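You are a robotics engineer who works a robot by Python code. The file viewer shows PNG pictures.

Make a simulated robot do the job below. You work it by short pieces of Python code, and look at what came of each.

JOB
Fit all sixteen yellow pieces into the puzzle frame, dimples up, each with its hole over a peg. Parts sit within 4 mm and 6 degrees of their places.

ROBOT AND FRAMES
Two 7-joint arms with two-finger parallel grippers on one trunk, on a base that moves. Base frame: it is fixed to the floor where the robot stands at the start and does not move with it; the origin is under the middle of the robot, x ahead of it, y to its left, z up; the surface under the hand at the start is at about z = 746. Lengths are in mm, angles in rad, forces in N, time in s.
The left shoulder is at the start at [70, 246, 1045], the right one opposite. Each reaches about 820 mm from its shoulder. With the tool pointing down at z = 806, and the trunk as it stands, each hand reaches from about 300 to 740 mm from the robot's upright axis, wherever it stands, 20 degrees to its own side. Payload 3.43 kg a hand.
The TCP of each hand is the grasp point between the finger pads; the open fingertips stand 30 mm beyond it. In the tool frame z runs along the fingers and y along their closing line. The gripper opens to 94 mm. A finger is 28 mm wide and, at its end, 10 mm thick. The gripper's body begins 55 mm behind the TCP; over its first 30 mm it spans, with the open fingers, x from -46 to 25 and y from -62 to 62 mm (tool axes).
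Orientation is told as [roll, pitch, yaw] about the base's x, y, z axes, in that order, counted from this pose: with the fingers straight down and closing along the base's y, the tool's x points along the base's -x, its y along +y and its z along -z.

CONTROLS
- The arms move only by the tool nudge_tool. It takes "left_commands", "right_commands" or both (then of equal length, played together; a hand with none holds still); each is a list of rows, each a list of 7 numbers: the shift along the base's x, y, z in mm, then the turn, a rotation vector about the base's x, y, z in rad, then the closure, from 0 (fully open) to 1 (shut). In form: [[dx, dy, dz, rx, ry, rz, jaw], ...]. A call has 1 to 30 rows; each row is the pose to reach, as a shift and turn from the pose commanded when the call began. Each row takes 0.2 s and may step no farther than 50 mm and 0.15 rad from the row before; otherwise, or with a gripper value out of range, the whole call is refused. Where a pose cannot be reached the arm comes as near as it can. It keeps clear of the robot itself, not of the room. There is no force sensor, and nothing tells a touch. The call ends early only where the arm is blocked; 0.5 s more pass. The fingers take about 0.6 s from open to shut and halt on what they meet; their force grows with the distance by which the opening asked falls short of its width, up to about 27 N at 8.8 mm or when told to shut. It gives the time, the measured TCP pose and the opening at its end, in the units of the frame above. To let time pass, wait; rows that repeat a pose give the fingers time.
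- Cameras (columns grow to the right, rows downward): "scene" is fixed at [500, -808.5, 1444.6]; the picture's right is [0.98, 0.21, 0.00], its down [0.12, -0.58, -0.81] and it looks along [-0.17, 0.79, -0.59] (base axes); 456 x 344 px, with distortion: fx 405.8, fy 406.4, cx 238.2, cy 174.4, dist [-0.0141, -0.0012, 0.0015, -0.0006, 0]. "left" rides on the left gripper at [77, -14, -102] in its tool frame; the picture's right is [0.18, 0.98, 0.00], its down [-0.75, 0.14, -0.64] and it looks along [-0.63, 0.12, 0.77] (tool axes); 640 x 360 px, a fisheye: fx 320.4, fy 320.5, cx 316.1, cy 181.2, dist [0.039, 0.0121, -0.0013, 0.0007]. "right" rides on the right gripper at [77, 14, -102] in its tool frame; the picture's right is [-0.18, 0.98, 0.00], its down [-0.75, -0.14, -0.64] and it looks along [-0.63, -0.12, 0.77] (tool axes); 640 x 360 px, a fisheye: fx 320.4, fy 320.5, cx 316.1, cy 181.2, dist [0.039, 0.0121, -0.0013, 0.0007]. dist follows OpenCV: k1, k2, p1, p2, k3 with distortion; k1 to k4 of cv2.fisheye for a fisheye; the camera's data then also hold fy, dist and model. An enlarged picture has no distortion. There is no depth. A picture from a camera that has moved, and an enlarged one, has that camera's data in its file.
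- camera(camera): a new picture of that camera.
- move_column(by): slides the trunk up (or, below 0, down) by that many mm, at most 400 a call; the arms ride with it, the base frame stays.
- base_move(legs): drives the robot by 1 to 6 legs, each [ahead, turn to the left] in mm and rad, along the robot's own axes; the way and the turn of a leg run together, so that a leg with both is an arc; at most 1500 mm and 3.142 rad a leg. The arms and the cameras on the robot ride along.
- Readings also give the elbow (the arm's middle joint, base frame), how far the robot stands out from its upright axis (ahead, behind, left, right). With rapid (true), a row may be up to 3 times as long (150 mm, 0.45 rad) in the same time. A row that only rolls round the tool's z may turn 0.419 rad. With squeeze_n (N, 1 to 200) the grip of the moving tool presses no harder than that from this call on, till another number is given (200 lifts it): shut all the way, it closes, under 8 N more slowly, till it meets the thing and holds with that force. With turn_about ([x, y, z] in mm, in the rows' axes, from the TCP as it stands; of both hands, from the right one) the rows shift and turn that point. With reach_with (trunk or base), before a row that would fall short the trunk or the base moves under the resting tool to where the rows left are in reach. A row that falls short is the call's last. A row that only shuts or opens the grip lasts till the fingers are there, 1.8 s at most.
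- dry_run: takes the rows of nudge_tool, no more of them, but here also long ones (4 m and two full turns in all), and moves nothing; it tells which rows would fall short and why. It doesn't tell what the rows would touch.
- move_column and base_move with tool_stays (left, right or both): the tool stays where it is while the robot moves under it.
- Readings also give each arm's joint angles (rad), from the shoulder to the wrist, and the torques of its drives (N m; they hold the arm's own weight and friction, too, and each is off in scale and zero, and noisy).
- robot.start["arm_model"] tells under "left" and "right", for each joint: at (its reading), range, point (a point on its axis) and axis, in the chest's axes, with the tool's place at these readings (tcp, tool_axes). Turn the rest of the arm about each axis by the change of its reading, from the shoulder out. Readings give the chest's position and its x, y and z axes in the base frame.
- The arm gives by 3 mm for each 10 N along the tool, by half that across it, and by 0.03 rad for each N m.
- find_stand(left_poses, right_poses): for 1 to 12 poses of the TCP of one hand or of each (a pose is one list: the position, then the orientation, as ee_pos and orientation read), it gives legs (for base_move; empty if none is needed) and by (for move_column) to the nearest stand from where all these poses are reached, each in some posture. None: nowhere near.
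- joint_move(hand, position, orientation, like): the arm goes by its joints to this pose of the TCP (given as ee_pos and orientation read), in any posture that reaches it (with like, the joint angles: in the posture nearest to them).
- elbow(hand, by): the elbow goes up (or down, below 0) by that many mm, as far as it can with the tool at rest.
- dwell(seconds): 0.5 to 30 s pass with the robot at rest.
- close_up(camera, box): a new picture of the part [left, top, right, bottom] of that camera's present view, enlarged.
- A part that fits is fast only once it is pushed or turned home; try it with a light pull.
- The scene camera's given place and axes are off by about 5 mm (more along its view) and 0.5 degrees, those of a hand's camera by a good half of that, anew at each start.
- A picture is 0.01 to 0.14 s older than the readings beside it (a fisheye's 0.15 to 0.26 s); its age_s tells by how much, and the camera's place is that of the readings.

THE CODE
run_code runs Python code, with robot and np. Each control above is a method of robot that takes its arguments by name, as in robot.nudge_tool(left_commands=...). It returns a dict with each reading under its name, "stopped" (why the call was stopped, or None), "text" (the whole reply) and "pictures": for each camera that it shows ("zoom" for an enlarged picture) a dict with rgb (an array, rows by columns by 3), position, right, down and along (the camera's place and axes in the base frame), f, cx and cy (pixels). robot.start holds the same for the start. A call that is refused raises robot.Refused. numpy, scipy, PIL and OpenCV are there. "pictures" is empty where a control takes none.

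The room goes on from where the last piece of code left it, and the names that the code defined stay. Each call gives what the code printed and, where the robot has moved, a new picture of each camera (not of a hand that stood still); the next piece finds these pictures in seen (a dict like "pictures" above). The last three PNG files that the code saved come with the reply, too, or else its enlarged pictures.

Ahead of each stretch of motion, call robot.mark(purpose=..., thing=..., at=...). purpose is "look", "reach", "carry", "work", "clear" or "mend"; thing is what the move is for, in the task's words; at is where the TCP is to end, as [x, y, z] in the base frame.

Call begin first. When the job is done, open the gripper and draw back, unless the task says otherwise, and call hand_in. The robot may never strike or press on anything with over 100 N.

Request:
begin()

```text
The code runs in /workdir/runs/start0.
t: 0.0
left_ee_pos: [402.1, 429.4, 1056.3]
left_orientation: [0.0, 0.0, 0.0]
left_grip_width: 94.1
left_joint angles: [2.96, -0.134, -0.639, 1.833, 0.654, -1.48, -0.264]
left_joint torques: [9.22, -2.23, -1.95, -8.9, 0.03, 0.02, 0.17]
left_elbow: [148.8, 221.9, 1323.8]
right_ee_pos: [419.7, 63.5, 1086.8]
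right_orientation: [0.001, -0.002, -0.002]
right_grip_width: 93.8
right_joint angles: [2.351, 0.086, 1.342, 1.374, 1.716, 1.958, -2.571]
right_joint torques: [13.31, 4.65, 6.35, -5.86, 0.08, 0.0, -0.02]
right_elbow: [281.1, -240.0, 1245.2]
trunk travel left (down, up): [-625.0, 215.0]
robot x, y, heading: [1.1, -2.3, -0.0]
stands out: [477.0, 272.0, 490.0, 311.0]
chest position: [-1.2, 0.3, 1044.2]
chest axes: [[1.0, 0.0, -0.0001], [0.0, 1.0, -0.0001], [0.0001, 0.0001, 1.0]]
at 0 s; pictures: scene, right, left
```

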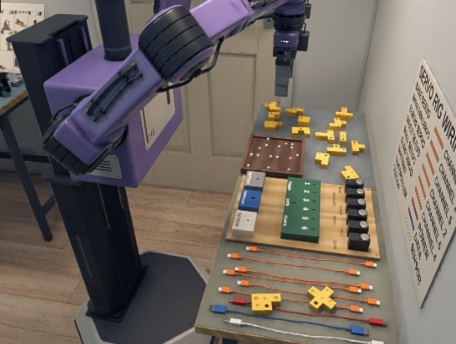

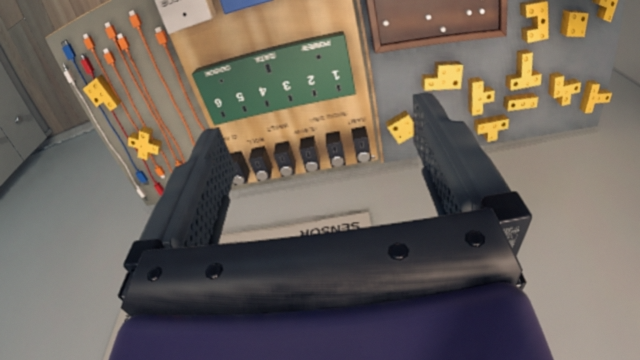

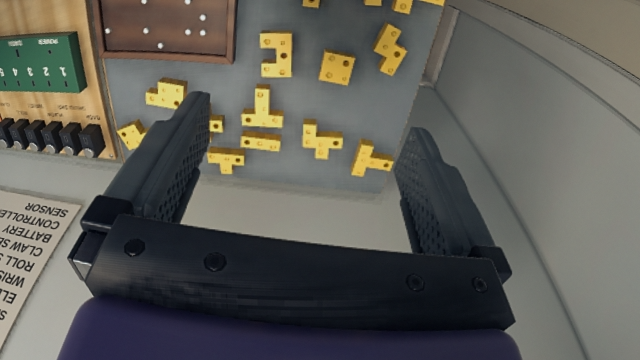

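```python
from PIL import Image
import json
print(robot.start.keys())
for k,v in robot.start['pictures'].items():
    print(k,{a:b for a,b in v.items() if a!='rgb'})
print(robot.start['arm_model'])
r=robot.close_up(camera='scene',box=[230,90,380,200])
print(r['text'])
print({a:(b if a!='rgb' else b.shape) for a,b in r['pictures']['zoom'].items()})
r2=robot.close_up(camera='scene',box=[200,230,400,344])
r3=robot.close_up(camera='left',box=[90,0,450,200])
```

```text
dict_keys(['stopped', 'text', 't', 'left_ee_pos', 'left_orientation', 'left_grip_width', 'left_joint angles', 'left_joint torques', 'left_elbow', 'right_ee_pos', 'right_orientation', 'right_grip_width', 'right_joint angles', 'right_joint torques', 'right_elbow', 'trunk travel left (down, up)', 'robot x, y, heading', 'stands out', 'chest position', 'chest axes', 'pictures', 'arm_model'])
scene {'position': array([ 500. , -808.5, 1444.6]), 'right': array([0.9785, 0.2065, 0.    ]), 'down': array([ 0.1224, -0.5802, -0.8052]), 'along': array([-0.1662,  0.7878, -0.593 ]), 'f': 405.8, 'cx': 238.2, 'cy': 174.4, 'fy': 406.4, 'dist': array([-0.0141, -0.0012,  0.0015, -0.0006,  0.    ]), 'model': 'radial', 'age_s': 0.045}
right {'position': array([ 341.6,   78.1, 1188.3]), 'right': array([1.849e-01, 9.828e-01, 8.000e-04]), 'down': array([ 0.7526, -0.1421,  0.643 ]), 'along': array([ 0.632 , -0.1182, -0.7659]), 'f': 320.4, 'cx': 316.1, 'cy': 181.2, 'fy': 320.5, 'dist': array([ 0.039 ,  0.0121, -0.0013,  0.0007]), 'model': 'fisheye', 'age_s': 0.219}
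left {'position': array([ 326.1,  414.3, 1158.8]), 'right': array([-1.846e-01,  9.828e-01, -6.000e-04]), 'down': array([0.7531, 0.1419, 0.6425]), 'along': array([ 0.6315,  0.1182, -0.7662]), 'f': 320.4, 'cx': 316.1, 'cy': 181.2, 'fy': 320.5, 'dist': array([ 0.039 ,  0.0121, -0.0013,  0.0007]), 'model': 'fisheye', 'age_s': 0.182}
{'left': {'at': [2.96008, -0.13404, -0.63809, 1.83329, 0.65537, -1.48074, -0.26302], 'range': [[-1.15192, 2.96706], [-0.40143, 2.56563], [-2.56563, 2.56563], [0.03491, 2.51327], [-2.86234, 2.86234], [-2.86234, 2.86234], [-3.00197, 3.00197]], 'point': [[69.9, 176.9, 0.1], [69.9, 246.2, 0.1], [85.4, 234.5, 84.8], [145.5, 224.9, 280.4], [235.0, 290.4, 273.8], [401.1, 427.9, 201.7], [401.2, 428.0, 146.7]], 'axis': [[0.0, -1.0, -0.0001], [-0.9836, 0.0, 0.1804], [-0.1788, 0.1337, -0.9748], [-0.5665, 0.796, 0.2131], [-0.7305, -0.6048, 0.3172], [0.2248, -0.8363, 0.5], [-0.0004, -0.0003, 1.0]], 'slides': [False, False, False, False, False, False, False], 'tcp': [401.2, 428.0, 11.7], 'tool_axes': [[-1.0, 0.0002, -0.0004], [0.0002, 1.0, 0.0003], [0.0004, 0.0003, -1.0]]}, 'right': {'at': [2.35043, 0.08535, 1.34181, 1.37445, 1.71636, 1.95861, -2.57035], 'range': [[-1.15192, 2.96706], [-0.40143, 2.56563], [-2.56563, 2.56563], [0.03491, 2.51327], [-2.86234, 2.86234], [-2.86234, 2.86234], [-3.00197, 3.00197]], 'point': [[69.9, -177.2, 0.1], [69.9, -246.4, 0.0], [131.4, -253.8, 60.9], [281.5, -242.3, 199.8], [338.6, -150.4, 224.6], [418.8, 62.3, 232.7], [418.9, 62.4, 177.7]], 'axis': [[0.0, -1.0, -0.0001], [0.7031, 0.0001, -0.7111], [0.7086, -0.0853, 0.7005], [-0.6709, 0.2261, 0.7062], [0.3527, 0.9351, 0.0357], [-0.4667, 0.73, -0.4993], [0.0012, 0.002, -1.0]], 'slides': [False, False, False, False, False, False, False], 'tcp': [419.0, 62.7, 42.7], 'tool_axes': [[-1.0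, 0.0012, -0.0012], [0.0012, 1.0, 0.002], [0.0012, 0.002, -1.0]]}}
3.03 times; it has an f, cx and cy of its own
{'position': array([ 500. , -808.5, 1444.6]), 'right': array([0.9785, 0.2065, 0.    ]), 'down': array([ 0.1224, -0.5802, -0.8052]), 'along': array([-0.1662,  0.7878, -0.593 ]), 'f': 1229.5, 'cx': 24.7, 'cy': 262.9, 'age_s': 0.045, 'rgb': (347, 456, 3)}
at 0 s; pictures: 002_zoom.png, 003_zoom.png, 004_zoom.png
```

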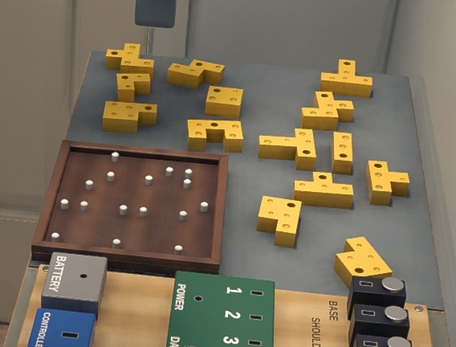

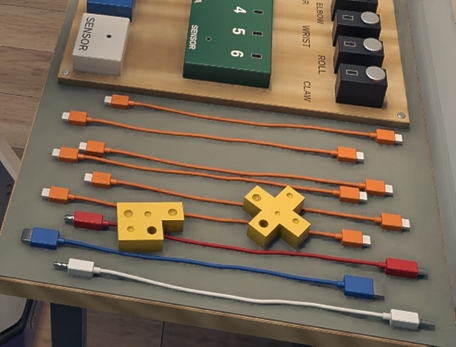

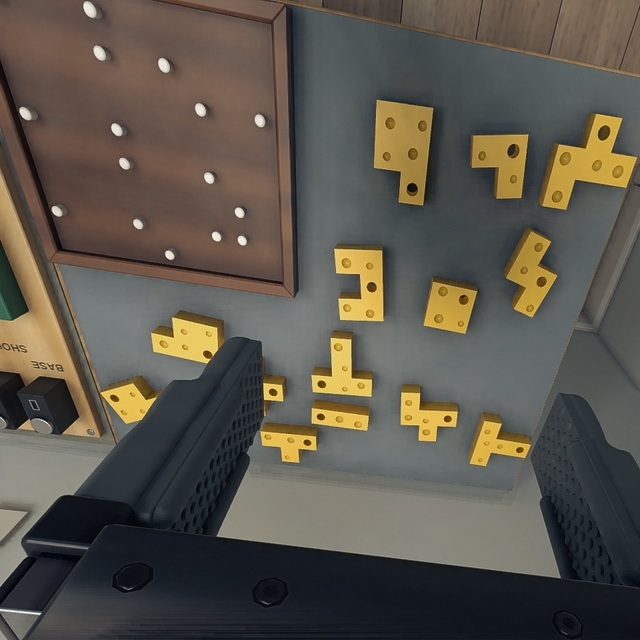

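```python
import cv2, os
def info(p): return {a:(np.round(b,4) if a!='rgb' and not isinstance(b,str) else (b.shape if a=='rgb' else b)) for a,b in p.items()}
print(info(r3['pictures']['zoom']))
Z={}
def zoom(cam,box,name=None):
    r=robot.close_up(camera=cam,box=[int(b) for b in box])
    p=r['pictures']['zoom']
    if name: Z[name]=p
    return p
p=zoom('right',[360,0,520,80],'rf'); print(info(p))
p=zoom('left',[90,0,250,80],'lf'); print(info(p))
p=zoom('scene',[238,130,314,187],'sf'); print(info(p))
```

```text
{'position': array([ 326.1,  414.3, 1158.8]), 'right': array([-1.846e-01,  9.828e-01, -6.000e-04]), 'down': array([0.7531, 0.1419, 0.6425]), 'along': array([ 0.6315,  0.1182, -0.7662]), 'f': np.float64(451.1), 'cx': np.float64(419.2), 'cy': np.float64(472.3), 'age_s': np.float64(0.182), 'rgb': (640, 640, 3)}
{'position': array([ 341.6,   78.1, 1188.3]), 'right': array([1.849e-01, 9.828e-01, 8.000e-04]), 'down': array([ 0.7526, -0.1421,  0.643 ]), 'along': array([ 0.632 , -0.1182, -0.7659]), 'f': np.float64(959.5), 'cx': np.float64(-136.5), 'cy': np.float64(821.6), 'age_s': np.float64(0.219), 'rgb': (640, 640, 3)}
{'position': array([ 326.1,  414.3, 1158.8]), 'right': array([-1.846e-01,  9.828e-01, -6.000e-04]), 'down': array([0.7531, 0.1419, 0.6425]), 'along': array([ 0.6315,  0.1182, -0.7662]), 'f': np.float64(895.9), 'cx': np.float64(832.8), 'cy': np.float64(801.2), 'age_s': np.float64(0.182), 'rgb': (640, 640, 3)}
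{'position': array([ 500. , -808.5, 1444.6]), 'right': array([0.9785, 0.2065, 0.    ]), 'down': array([ 0.1224, -0.5802, -0.8052]), 'along': array([-0.1662,  0.7878, -0.593 ]), 'f': np.float64(2433.2), 'cx': np.float64(0.9), 'cy': np.float64(268.8), 'age_s': np.float64(0.045), 'rgb': (347, 456, 3)}
at 0 s; pictures: 005_zoom.png, 006_zoom.png, 007_zoom.png
```

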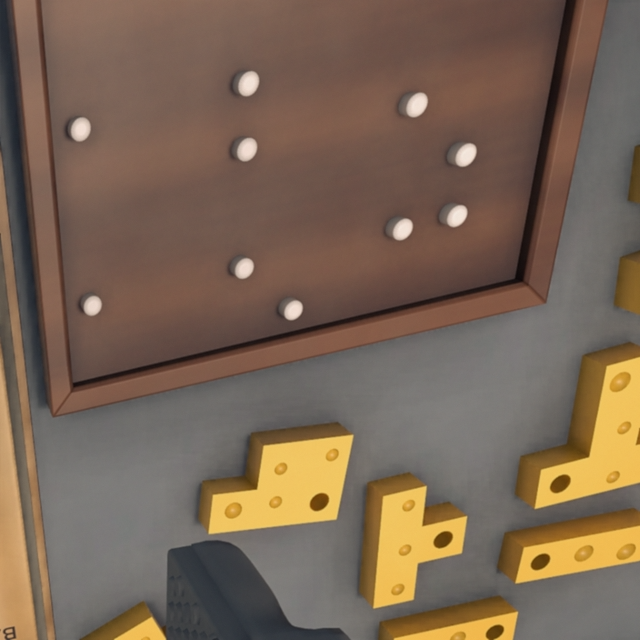

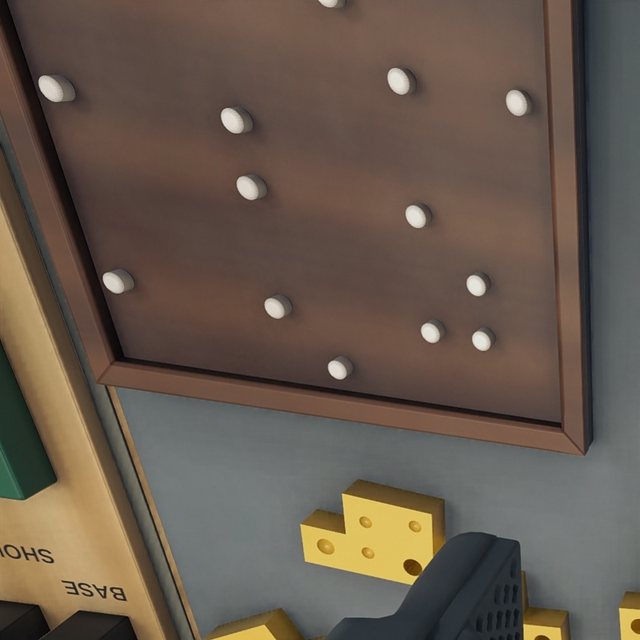

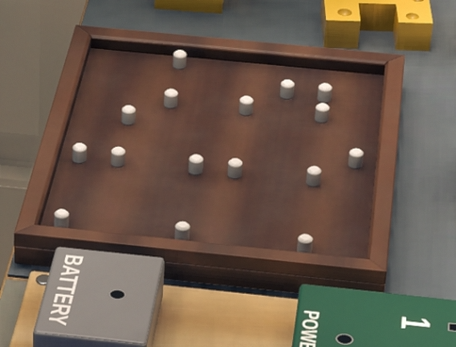

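```python
def axes(p): return np.array([p['right'],p['down'],p['along']],float)
def ortho_R(p):
    R=axes(p); u,s,vt=np.linalg.svd(R); return u@vt
def proj(p,P):
    P=np.asarray(P,float); c=(P-p['position'])@ortho_R(p).T
    x=c[...,0]/c[...,2]; y=c[...,1]/c[...,2]
    m=p.get('model')
    if m=='fisheye':
        rr=np.hypot(c[...,0],c[...,1]); th=np.arctan2(rr,c[...,2]); k=p['dist']
        td=th*(1+k[0]*th**2+k[1]*th**4+k[2]*th**6+k[3]*th**8)
        x=c[...,0]/np.maximum(rr,1e-9)*td; y=c[...,1]/np.maximum(rr,1e-9)*td
    elif m=='radial':
        k=p['dist']; r2=x*x+y*y; d=1+k[0]*r2+k[1]*r2**2+k[4]*r2**3
        x,y=x*d+2*k[2]*x*y+k[3]*(r2+2*x*x), y*d+k[2]*(r2+2*y*y)+2*k[3]*x*y
    return np.stack([p['f']*x+p['cx'],p.get('fy',p['f'])*y+p['cy']],-1)
def ray(p,uv):
    uv=np.asarray(uv,float)
    x=(uv[...,0]-p['cx'])/p['f']; y=(uv[...,1]-p['cy'])/p.get('fy',p['f'])
    m=p.get('model')
    if m=='fisheye':
        k=p['dist']; td=np.hypot(x,y); th=td.copy() if hasattr(td,'copy') else td
        for _ in range(20): th=td/(1+k[0]*th**2+k[1]*th**4+k[2]*th**6+k[3]*th**8)
        s=np.sin(th)/np.maximum(td,1e-12); d=np.stack([x*s,y*s,np.cos(th)],-1)
    else:
        d=np.stack([x,y,np.ones_like(x)],-1)
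    d=d@ortho_R(p); return d/np.linalg.norm(d,axis=-1,keepdims=True)
def bp(p,uv,z):
    d=ray(p,uv); t=(z-p['position'][2])/d[...,2]; return p['position']+d*t[...,None]
def tri(obs):
    A=np.zeros((3,3));b=np.zeros(3)
    for p,uv in obs:
        d=ray(p,uv);M=np.eye(3)-np.outer(d,d);A+=M;b+=M@p['position']
    X=np.linalg.solve(A,b)
    return X,[np.round(np.linalg.norm(np.cross(X-p['position'],ray(p,uv))),1) for p,uv in obs]
def topdown(p,z,x0,x1,y0,y1,s=2):
    # picture: up = +x, left = +y
    xs=np.arange(x1,x0,-1/s); ys=np.arange(y1,y0,-1/s)
    X,Y=np.meshgrid(xs,ys,indexing='ij')
    uv=proj(p,np.stack([X,Y,np.full_like(X,z)],-1)).astype(np.float32)
    return cv2.remap(p['rgb'],uv[...,0],uv[...,1],cv2.INTER_LINEAR)
def save(a,n): Image.fromarray(a).save(n)
print(tri([(Z['rf'],(290,309)),(Z['lf'],(340,368)),(Z['sf'],(356,153))]))
print(tri([(Z['rf'],(91,305)),(Z['lf'],(116,281)),(Z['sf'],(305,238))]))
print(tri([(Z['rf'],(79,128)),(Z['lf'],(53,88)),(Z['sf'],(182,226))]))
print('hole',tri([(Z['rf'],(319,502)),(Z['lf'],(412,567))]))
print('corner',tri([(Z['rf'],(547,302)),(Z['lf'],(585,455)),(Z['sf'],(403,57))]))
print('corner',tri([(Z['rf'],(54,415)),(Z['lf'],(99,383)),(Z['sf'],(386,270))]))
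print('corner in',tri([(Z['rf'],(525,281)),(Z['lf'],(565,429)),(Z['sf'],(389,66))]))
pl=zoom('left',[60,0,480,200],'L0'); print(info(pl))
save(topdown(pl,766,280,760,100,620,2),'td.png')
```

```text
(array([462.94634484, 231.88093781, 760.57672062]), [np.float64(1.7), np.float64(0.8), np.float64(1.7)])
(array([445.87298708, 152.19902195, 761.78902673]), [np.float64(0.8), np.float64(0.6), np.float64(1.1)])
(array([386.61960539, 149.79474218, 762.05125195]), [np.float64(0.6), np.float64(0.7), np.float64(0.9)])
hole (array([548.06567836, 251.61701911, 759.27653142]), [np.float64(0.9), np.float64(0.9)])
corner (array([479.5810038 , 332.20596382, 760.24561451]), [np.float64(1.2), np.float64(0.4), np.float64(0.8)])
corner (array([486.24183929, 134.37859595, 762.25882395]), [np.float64(1.0), np.float64(0.3), np.float64(0.8)])
corner in (array([471.45004936, 323.24953968, 758.29393309]), [np.float64(2.1), np.float64(0.4), np.float64(2.4)])
{'position': array([ 326.1,  414.3, 1158.8]), 'right': array([-1.846e-01,  9.828e-01, -6.000e-04]), 'down': array([0.7531, 0.1419, 0.6425]), 'along': array([ 0.6315,  0.1182, -0.7662]), 'f': np.float64(369.7), 'cx': np.float64(411.8), 'cy': np.float64(452.1), 'age_s': np.float64(0.182), 'rgb': (640, 640, 3)}
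at 0 s; pictures: td.png
```

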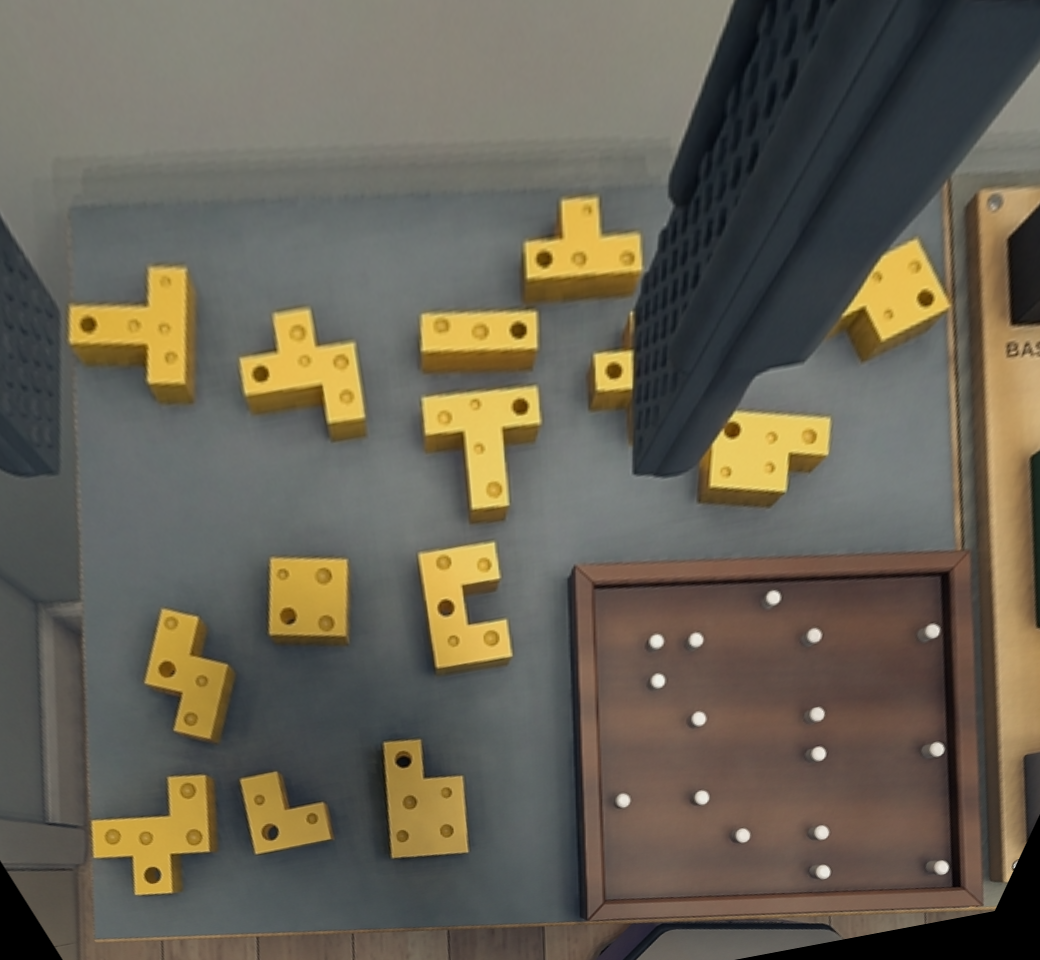

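```python
def zoom_at(cam,base,P,half=27):
    uv=proj(base,P)
    u,v=uv
    W,H=(456,344) if cam=='scene' else (640,360)
    box=[u-half,v-half,u+half,v+half]
    r=robot.close_up(camera=cam,box=[float(b) for b in box])
    return r['pictures']['zoom']
S0=robot.start['pictures']
for P in [(390,240,762),(330,240,762),(330,500,762)]:
    print(proj(S0['left'],P),proj(S0['right'],P))
try:
    p=zoom_at('left',S0['left'],(390,240,762),40); print(info(p))
except Exception as e: print(e)
p=zoom('right',[30,20,200,200],'rn');print(info(p))
p=zoom('right',[70,60,130,120],'rn1');print(info(p))
p=zoom('right',[115,115,175,175],'rn2');print(info(p))
```

```text
[165.73120843  -9.26122963] [447.98532825 -23.86593816]
[167.48589547 -58.27810066] [444.96539337 -70.52765617]
[388.95716356 -27.5340493 ] [606.03274443 -60.02137264]
-49.26122962937882 is not a number from 0 to 360
{'position': array([ 341.6,   78.1, 1188.3]), 'right': array([1.849e-01, 9.828e-01, 8.000e-04]), 'down': array([ 0.7526, -0.1421,  0.643 ]), 'along': array([ 0.632 , -0.1182, -0.7659]), 'f': np.float64(698.5), 'cx': np.float64(903.2), 'cy': np.float64(547.5), 'age_s': np.float64(0.219), 'rgb': (640, 640, 3)}
{'position': array([ 341.6,   78.1, 1188.3]), 'right': array([1.849e-01, 9.828e-01, 8.000e-04]), 'down': array([ 0.7526, -0.1421,  0.643 ]), 'along': array([ 0.632 , -0.1182, -0.7659]), 'f': np.float64(1956.9), 'cx': np.float64(1917.2), 'cy': np.float64(1001.8), 'age_s': np.float64(0.219), 'rgb': (640, 640, 3)}
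{'position': array([ 341.6,   78.1, 1188.3]), 'right': array([1.849e-01, 9.828e-01, 8.000e-04]), 'down': array([ 0.7526, -0.1421,  0.643 ]), 'along': array([ 0.632 , -0.1182, -0.7659]), 'f': np.float64(2387.5), 'cx': np.float64(1736.9), 'cy': np.float64(627.0), 'age_s': np.float64(0.219), 'rgb': (640, 640, 3)}
at 0 s; pictures: 009_zoom.png, 010_zoom.png, 011_zoom.png
```

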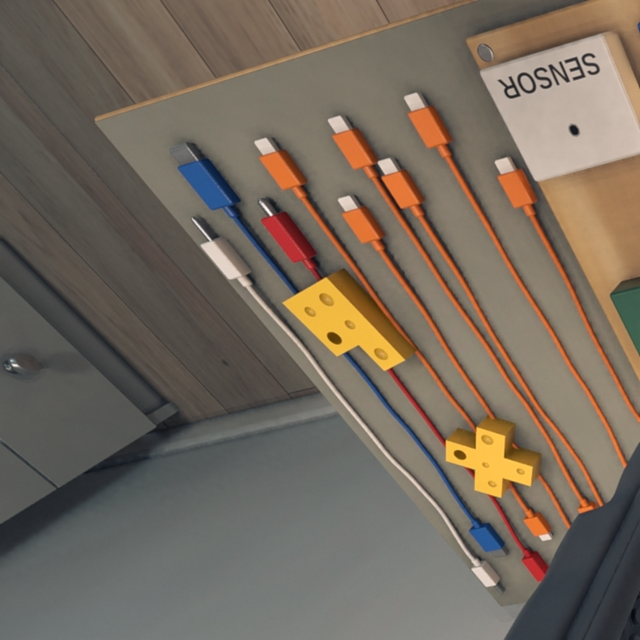

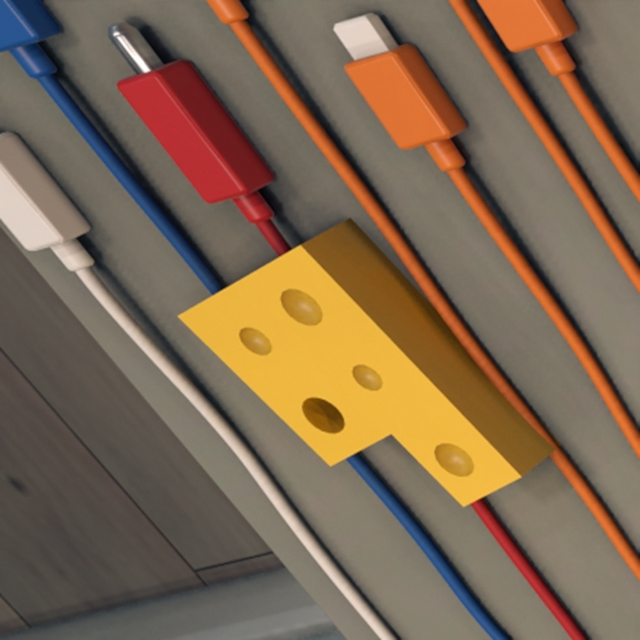

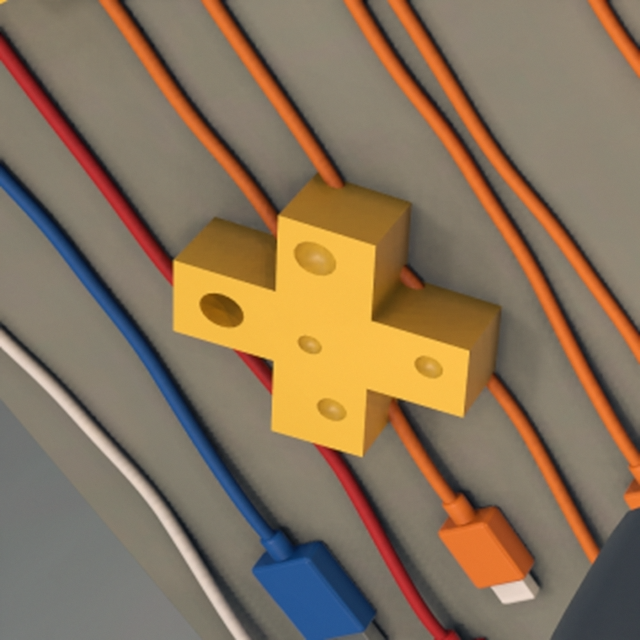

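```python
save(topdown(Z['rn'],762,380,700,-380,-180,3),'td_near.png')
pr=zoom('right',[350,0,640,170],'R0'); print(info(pr))
save(topdown(pr,762,280,720,100,620,2),'td_r.png')
ps=zoom('scene',[240,275,345,325],'sn'); print(info(ps))
save(ps['rgb'],'sn.png')
```

```text
{'position': array([ 341.6,   78.1, 1188.3]), 'right': array([1.849e-01, 9.828e-01, 8.000e-04]), 'down': array([ 0.7526, -0.1421,  0.643 ]), 'along': array([ 0.632 , -0.1182, -0.7659]), 'f': np.float64(408.5), 'cx': np.float64(-43.6), 'cy': np.float64(518.0), 'age_s': np.float64(0.219), 'rgb': (640, 640, 3)}
{'position': array([ 500. , -808.5, 1444.6]), 'right': array([0.9785, 0.2065, 0.    ]), 'down': array([ 0.1224, -0.5802, -0.8052]), 'along': array([-0.1662,  0.7878, -0.593 ]), 'f': np.float64(1757.5), 'cx': np.float64(-7.8), 'cy': np.float64(-370.2), 'age_s': np.float64(0.045), 'rgb': (347, 456, 3)}
at 0 s; pictures: td_near.png, td_r.png, sn.png
```

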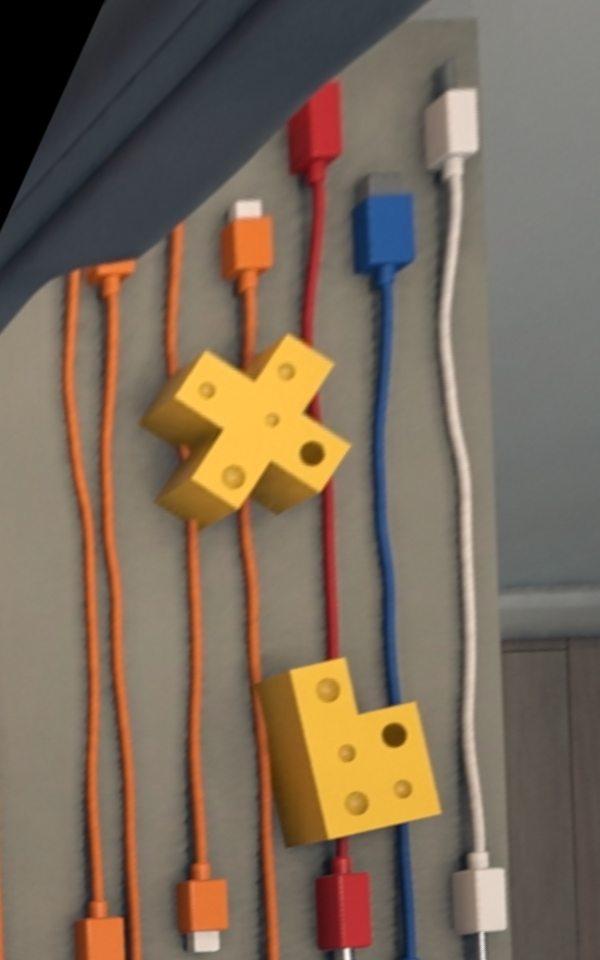

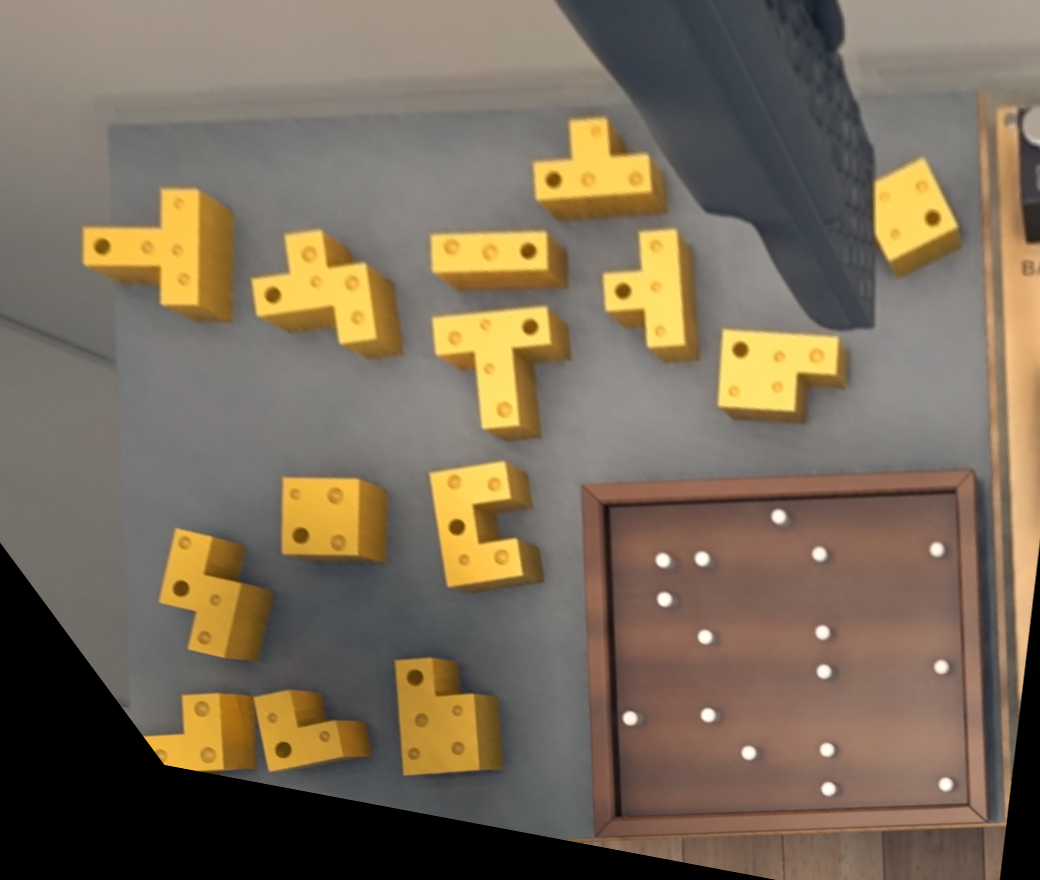

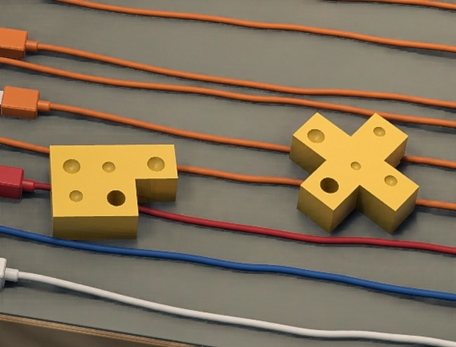

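```python
for cam in ['scene','left','right']:
    p=zoom_at(cam,S0[cam],(620,175,762),22 if cam!='scene' else 25)
    Z['H'+cam]=p
ims=[topdown(Z['H'+c],762,560,680,110,240,4) for c in ['scene','left','right']]
save(np.hstack(ims),'h.png')
```

```text
at 0 s; pictures: h.png
```

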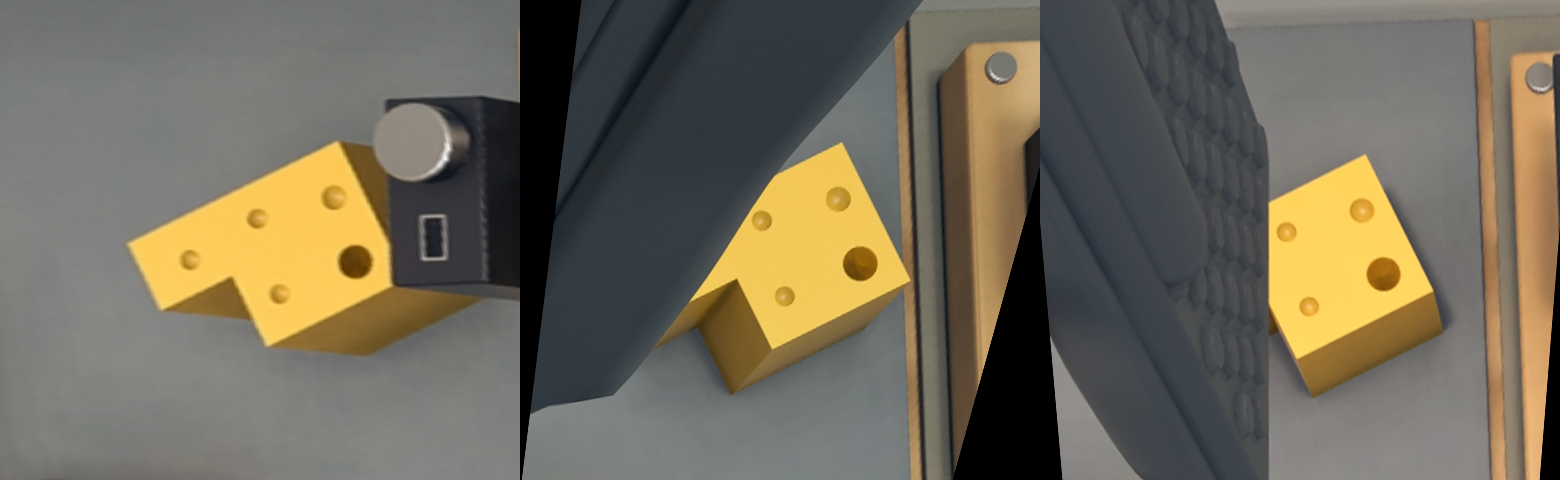

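```python
SH={'A':['..X','HXX','..X'],'B':['.X.','HXX','..X'],'C':['XXH'],'D':['.X.','HXX'],'E':['XXH','.X.','.X.'],'F':['.X','HX','.X'],
'G':['HXX','XX.'],'H':['XXX','.XH'],'I':['XX','HX'],'J':['XX','H.','XX'],'K':['X.','HX','.X'],'L':['..X','XXX','.H.'],'M':['X.','HX'],
'N':['H.','XX','XX'],'O':['X.','XH','XX'],'P':['.X.','XXH','.X.']}
PEGS=[(0,4),(1,1),(1,2),(1,5),(1,8),(2,1),(3,2),(3,5),(4,5),(4,8),(5,0),(5,2),(6,3),(6,5),(7,5),(7,8)]
def cells(n):
    cs=[(r,c) for r,row in enumerate(SH[n]) for c,ch in enumerate(row) if ch!='.']
    h=[(r,c) for r,row in enumerate(SH[n]) for c,ch in enumerate(row) if ch=='H'][0]
    return [(r-h[0],c-h[1]) for r,c in cs]
def rot(cs,k):
    # CCW seen from above: (r,c)->(-c,r)
    for _ in range(k%4): cs=[(-c,r) for r,c in cs]
    return cs
opts=[]
for n in SH:
    for k in range(4):
        for pg in PEGS:
            cs=[(r+pg[0],c+pg[1]) for r,c in rot(cells(n),k)]
            if all(0<=r<8 and 0<=c<9 for r,c in cs) and sum(x in PEGS for x in cs)==1:
                opts.append((n,k,pg,frozenset(cs)))
print(len(opts))
sols=[]
allc=[(r,c) for r in range(8) for c in range(9)]
def solve(op,filled,ch):
    if len(ch)==16: sols.append(list(ch)); return
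    best=None
    for x in allc:
        if x in filled: continue
        o=[q for q in op if x in q[3]]
        if best is None or len(o)<len(best): best=o
        if not o: return
    for q in best:
        solve([w for w in op if w[0]!=q[0] and not (w[3]&q[3])],filled|q[3],ch+[q])
solve(opts,frozenset(),[])
print(len(sols))
for s in sols[:10]:
    g=[['.']*9 for _ in range(8)]
    for n,k,pg,cs in s:
        for r,c in cs: g[r][c]=n.lower() if (r,c)!=pg else n
    print('\n'.join(' '.join(r) for r in g)); print(sorted([(n,k,pg) for n,k,pg,cs in s]))
```

```text
339
1
o o o m M j j g g
o O I i m J g g G
h H i i p j j n n
h h L p p P b n n
h l l l p B b b N
D l A k f f f b e
d d a K k F e e e
d a a a k C c c E
[('A', 3, (5, 2)), ('B', 0, (4, 5)), ('C', 2, (7, 5)), ('D', 3, (5, 0)), ('E', 3, (7, 8)), ('F', 1, (6, 5)), ('G', 2, (1, 8)), ('H', 1, (2, 1)), ('I', 3, (1, 2)), ('J', 0, (1, 5)), ('K', 0, (6, 3)), ('L', 2, (3, 2)), ('M', 2, (0, 4)), ('N', 2, (4, 8)), ('O', 3, (1, 1)), ('P', 0, (3, 5))]
at 0 s; pictures: none, as the robot has not moved
```

```python
SOL={n:(k,pg,cs) for n,k,pg,cs in sols[0]}
a=zoom('left',[130,80,240,200],'lf1'); b=zoom('left',[380,110,490,230],'lf2')
from scipy.spatial.transform import Rotation as Rot
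R0=np.diag([-1.,1,-1])
def toolR(o): return Rot.from_euler('xyz',o).as_matrix()@R0
def drawpts(p,P,col=(255,0,0),img=None,r=2):
    img=p['rgb'].copy() if img is None else img
    for uv in proj(p,np.array(P)).reshape(-1,2):
        if np.all(np.abs(uv)<1e4): cv2.circle(img,(int(round(uv[0])),int(round(uv[1]))),r,col,-1)
    return img
st=robot.start
T=np.array(st['left_ee_pos']);R=toolR(st['left_orientation'])
pts=[T+R@np.array([x,y,z]) for x in (-14,0,14) for y in (-47,47,-57,57) for z in (30,20,10,0)]
save(np.hstack([drawpts(a,pts),drawpts(b,pts)]),'f.png')
print(st['left_ee_pos'],st['left_orientation'],st['left_joint angles'])
```

```text
[402.1, 429.4, 1056.3] [0.0, 0.0, 0.0] [2.96, -0.134, -0.639, 1.833, 0.654, -1.48, -0.264]
at 0 s; pictures: f.png
```

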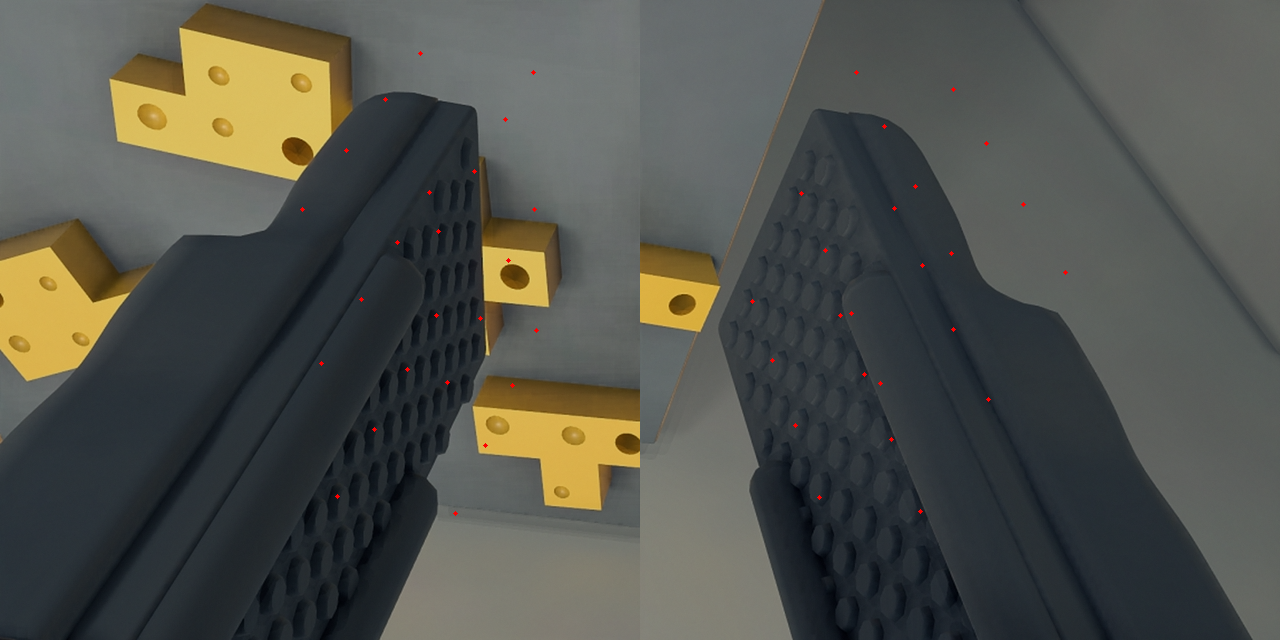

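```python
def planeview(p,O,ex,ey,nx,ny,s):
    U,V=np.meshgrid(np.arange(nx*s)/s,np.arange(ny*s)/s)
    P=O+U[...,None]*ex+V[...,None]*ey
    uv=proj(p,P).astype(np.float32)
    return cv2.remap(p['rgb'],uv[...,0],uv[...,1],cv2.INTER_LINEAR)
def gam(im,g=0.5): return (255*(im/255.)**g).astype(np.uint8)
def padview(p,T,R,y):
    im=planeview(p,T+R@np.array([-30,y,-30]),R[:,0],R[:,2],60,70,10)
    im=gam(im)
    for k in range(0,61,10): cv2.line(im,(k*10,0),(k*10,700),(255,0,0) if k==30 else (0,255,255),1)
    for k in range(0,71,10): cv2.line(im,(0,k*10),(600,k*10),(255,0,0) if k==30 else (0,255,255),1)
    return im
Tn=a['position']-R@np.array([77,-14,-102.])
print(Tn)
save(np.hstack([padview(a,Tn,R,-47),padview(b,Tn,R,47)]),'f.png')
c=zoom('right',[150,110,260,230],'rf1'); d=zoom('right',[395,80,505,200],'rf2')
Rr=toolR(st['right_orientation']);Tr=c['position']-Rr@np.array([77,14,-102.]);print(Tr,st['right_ee_pos'])
save(np.hstack([padview(c,Tr,Rr,-47),padview(d,Tr,Rr,47)]),'f2.png')
r=robot.camera(camera='scene'); print(r['text'])
p=zoom('scene',[260,0,320,100]); save(p['rgb'],'g.png')
```

```text
[ 403.1  428.3 1056.8]
[ 418.77592339   64.04762713 1086.44025493] [419.7, 63.5, 1086.8]
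taken
at 0 s; pictures: f.png, f2.png, g.png
```

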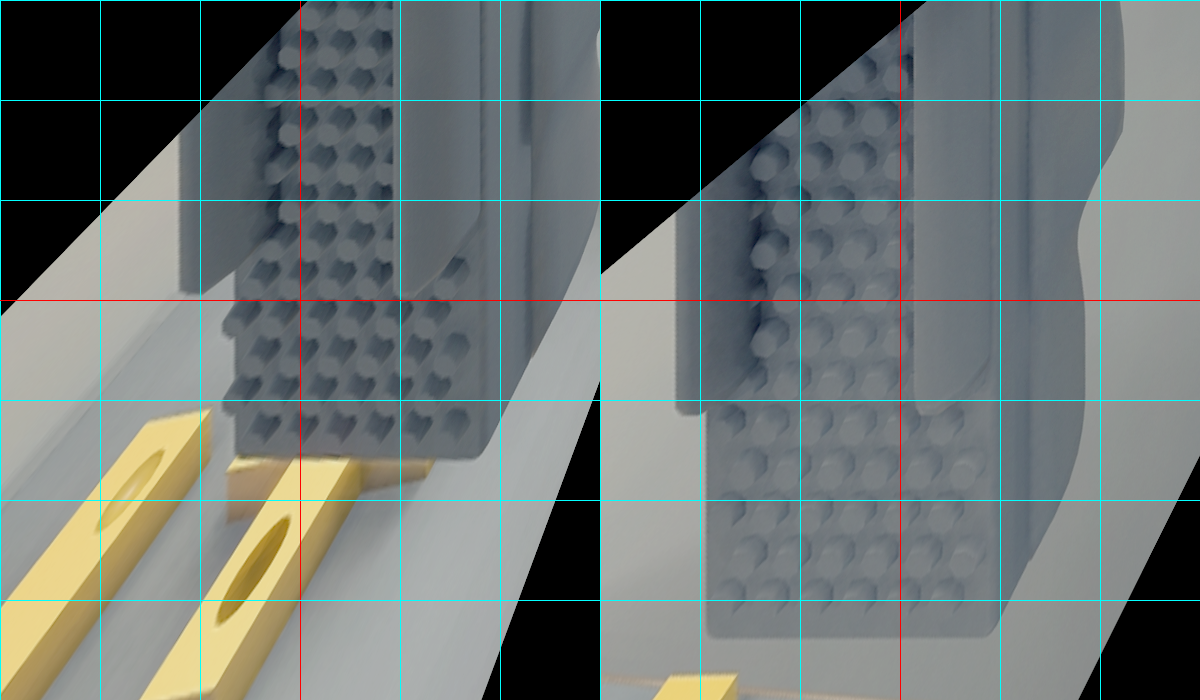

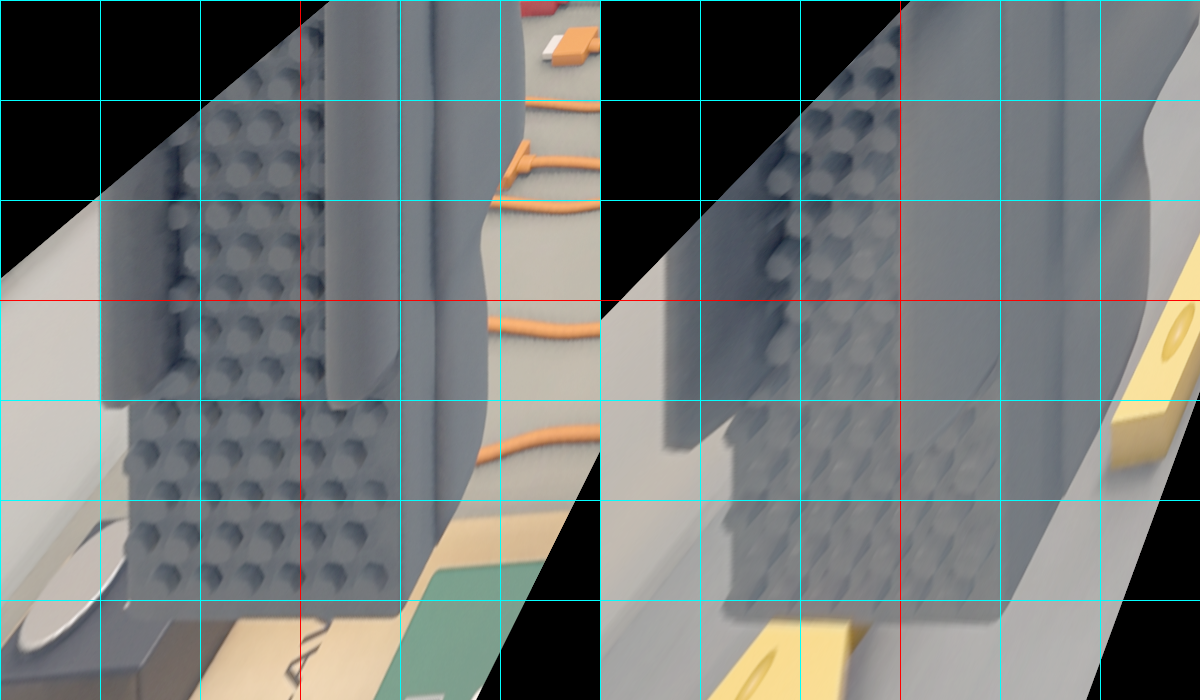

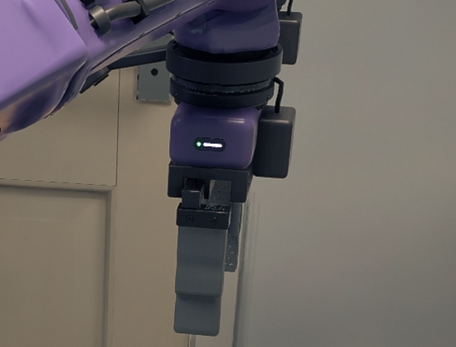

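```python
from scipy.optimize import least_squares
from scipy.ndimage import map_coordinates, gaussian_filter
def outline(n):
    # CCW polygon (seen from above) in cell units, local x=-row, y=-col; returns verts and inward offsets
    cs={(-r,-c) for r,c in cells(n)}
    E={}
    for x,y in cs:
        if (x,y-1) not in cs: E[(x-.5,y-.5)]=(x+.5,y-.5)
        if (x+1,y) not in cs: E[(x+.5,y-.5)]=(x+.5,y+.5)
        if (x,y+1) not in cs: E[(x+.5,y+.5)]=(x-.5,y+.5)
        if (x-1,y) not in cs: E[(x-.5,y+.5)]=(x-.5,y-.5)
    s=min(E);V=[s]
    while E[V[-1]]!=s: V.append(E[V[-1]])
    V=np.array(V);d1=V-np.roll(V,1,0);d2=np.roll(V,-1,0)-V
    keep=np.abs(d1[:,0]*d2[:,1]-d1[:,1]*d2[:,0])>0
    nin=lambda d:np.stack([-d[:,1],d[:,0]],1)
    return V[keep],(nin(d1)+nin(d2))[keep]
OUT={n:outline(n) for n in SH}
def poly(n,p,g): V,N=OUT[n]; return V*p+N*g/2
def Rz(a): c,s=np.cos(a),np.sin(a); return np.array([[c,-s,0],[s,c,0],[0,0,1.]])
def zoom_pts(cam,base,P,margin=4,minsize=50):
    uv=proj(base,np.array(P).reshape(-1,3)); W,H=(456,344) if cam=='scene' else (640,360)
    lo=uv.min(0)-margin;hi=uv.max(0)+margin;c=(lo+hi)/2
    c=np.clip(c,[2,2],[W-2,H-2]); half=max(np.max(np.abs(np.r_[lo-c,hi-c])),minsize/2)
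    hx=min(half,c[0],W-c[0]);hy=min(half,c[1],H-c[1])
    if hx<half and hy<half:
        c[0]=np.clip(c[0],min(half,W/2),max(W-half,W/2)); hx=min(half,c[0],W-c[0])
    box=[float(c[0]-hx),float(c[1]-hy),float(c[0]+hx),float(c[1]+hy)]
    box=[max(0,box[0]),max(0,box[1]),min(W,box[2]),min(H,box[3])]
    if box[3]-box[1]<16: box[1]=max(0,c[1]-8);box[3]=box[1]+16
    return robot.close_up(camera=cam,box=box)['pictures']['zoom']
init={'A':(88,325,0),'B':(261,374,8),'C':(518,330,.5),'D':(544,259,3),'E':(521,407,5),'F':(614,371,2),'G':(732,430,-4),'H':(926,298,26),
'I':(288,616,0),'J':(446,608,7),'K':(166,669,-14),'L':(152,875,1),'M':(270,832,13),'N':(403,761,4)}
PP={}
for n,(u,v,a_) in init.items():
    X=np.array([760-v/2,620-u/2,766.]); c0=S0['left']['position']; X=c0+(X-c0)*(761-c0[2])/(766-c0[2])
    PP[n]=np.array([X[0],X[1],761,np.radians(a_)])
PP['O']=np.array([455.3,-311.3,762,np.radians(13)]);PP['P']=np.array([549,-284.3,762,np.radians(-36)])
def pverts(n,q,p=20,g=0.8,dz=0):
    V=poly(n,p,g); V=np.c_[V,np.full(len(V),dz)]; return V@Rz(q[3]).T+q[:3]
ZP={}
for n in SH:
    for cam in ['left','right','scene']:
        if cam=='left' and n in 'OP': continue
        try: ZP[cam,n]=zoom_pts(cam,S0[cam],np.r_[pverts(n,PP[n]),pverts(n,PP[n],dz=-20)],margin=5)
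        except Exception as e: print(cam,n,e)
def drawpoly(p,V,img,col=(255,0,0)):
    uv=proj(p,V); cv2.polylines(img,[np.round(uv*16).astype(np.int32)],True,col,1,cv2.LINE_AA,4); return img
def sheet(ims,nc=4,sz=400):
    ims=[cv2.resize(i,(sz,int(sz*i.shape[0]/i.shape[1])),interpolation=cv2.INTER_AREA) for i in ims]
    H=max(i.shape[0] for i in ims); ims=[np.pad(i,((0,H-i.shape[0]),(0,0),(0,0))) for i in ims]
    while len(ims)%nc: ims.append(np.zeros_like(ims[0]))
    return np.vstack([np.hstack(ims[i:i+nc]) for i in range(0,len(ims),nc)])
ims=[]
for n in SH:
    p=ZP.get(('left',n),ZP['right',n]); im=p['rgb'].copy(); drawpoly(p,pverts(n,PP[n]),im); drawpoly(p,pverts(n,PP[n],dz=-20),im,(0,0,255)); ims.append(im)
save(sheet(ims),'s.png')
```

```text
at 0 s; pictures: s.png
```

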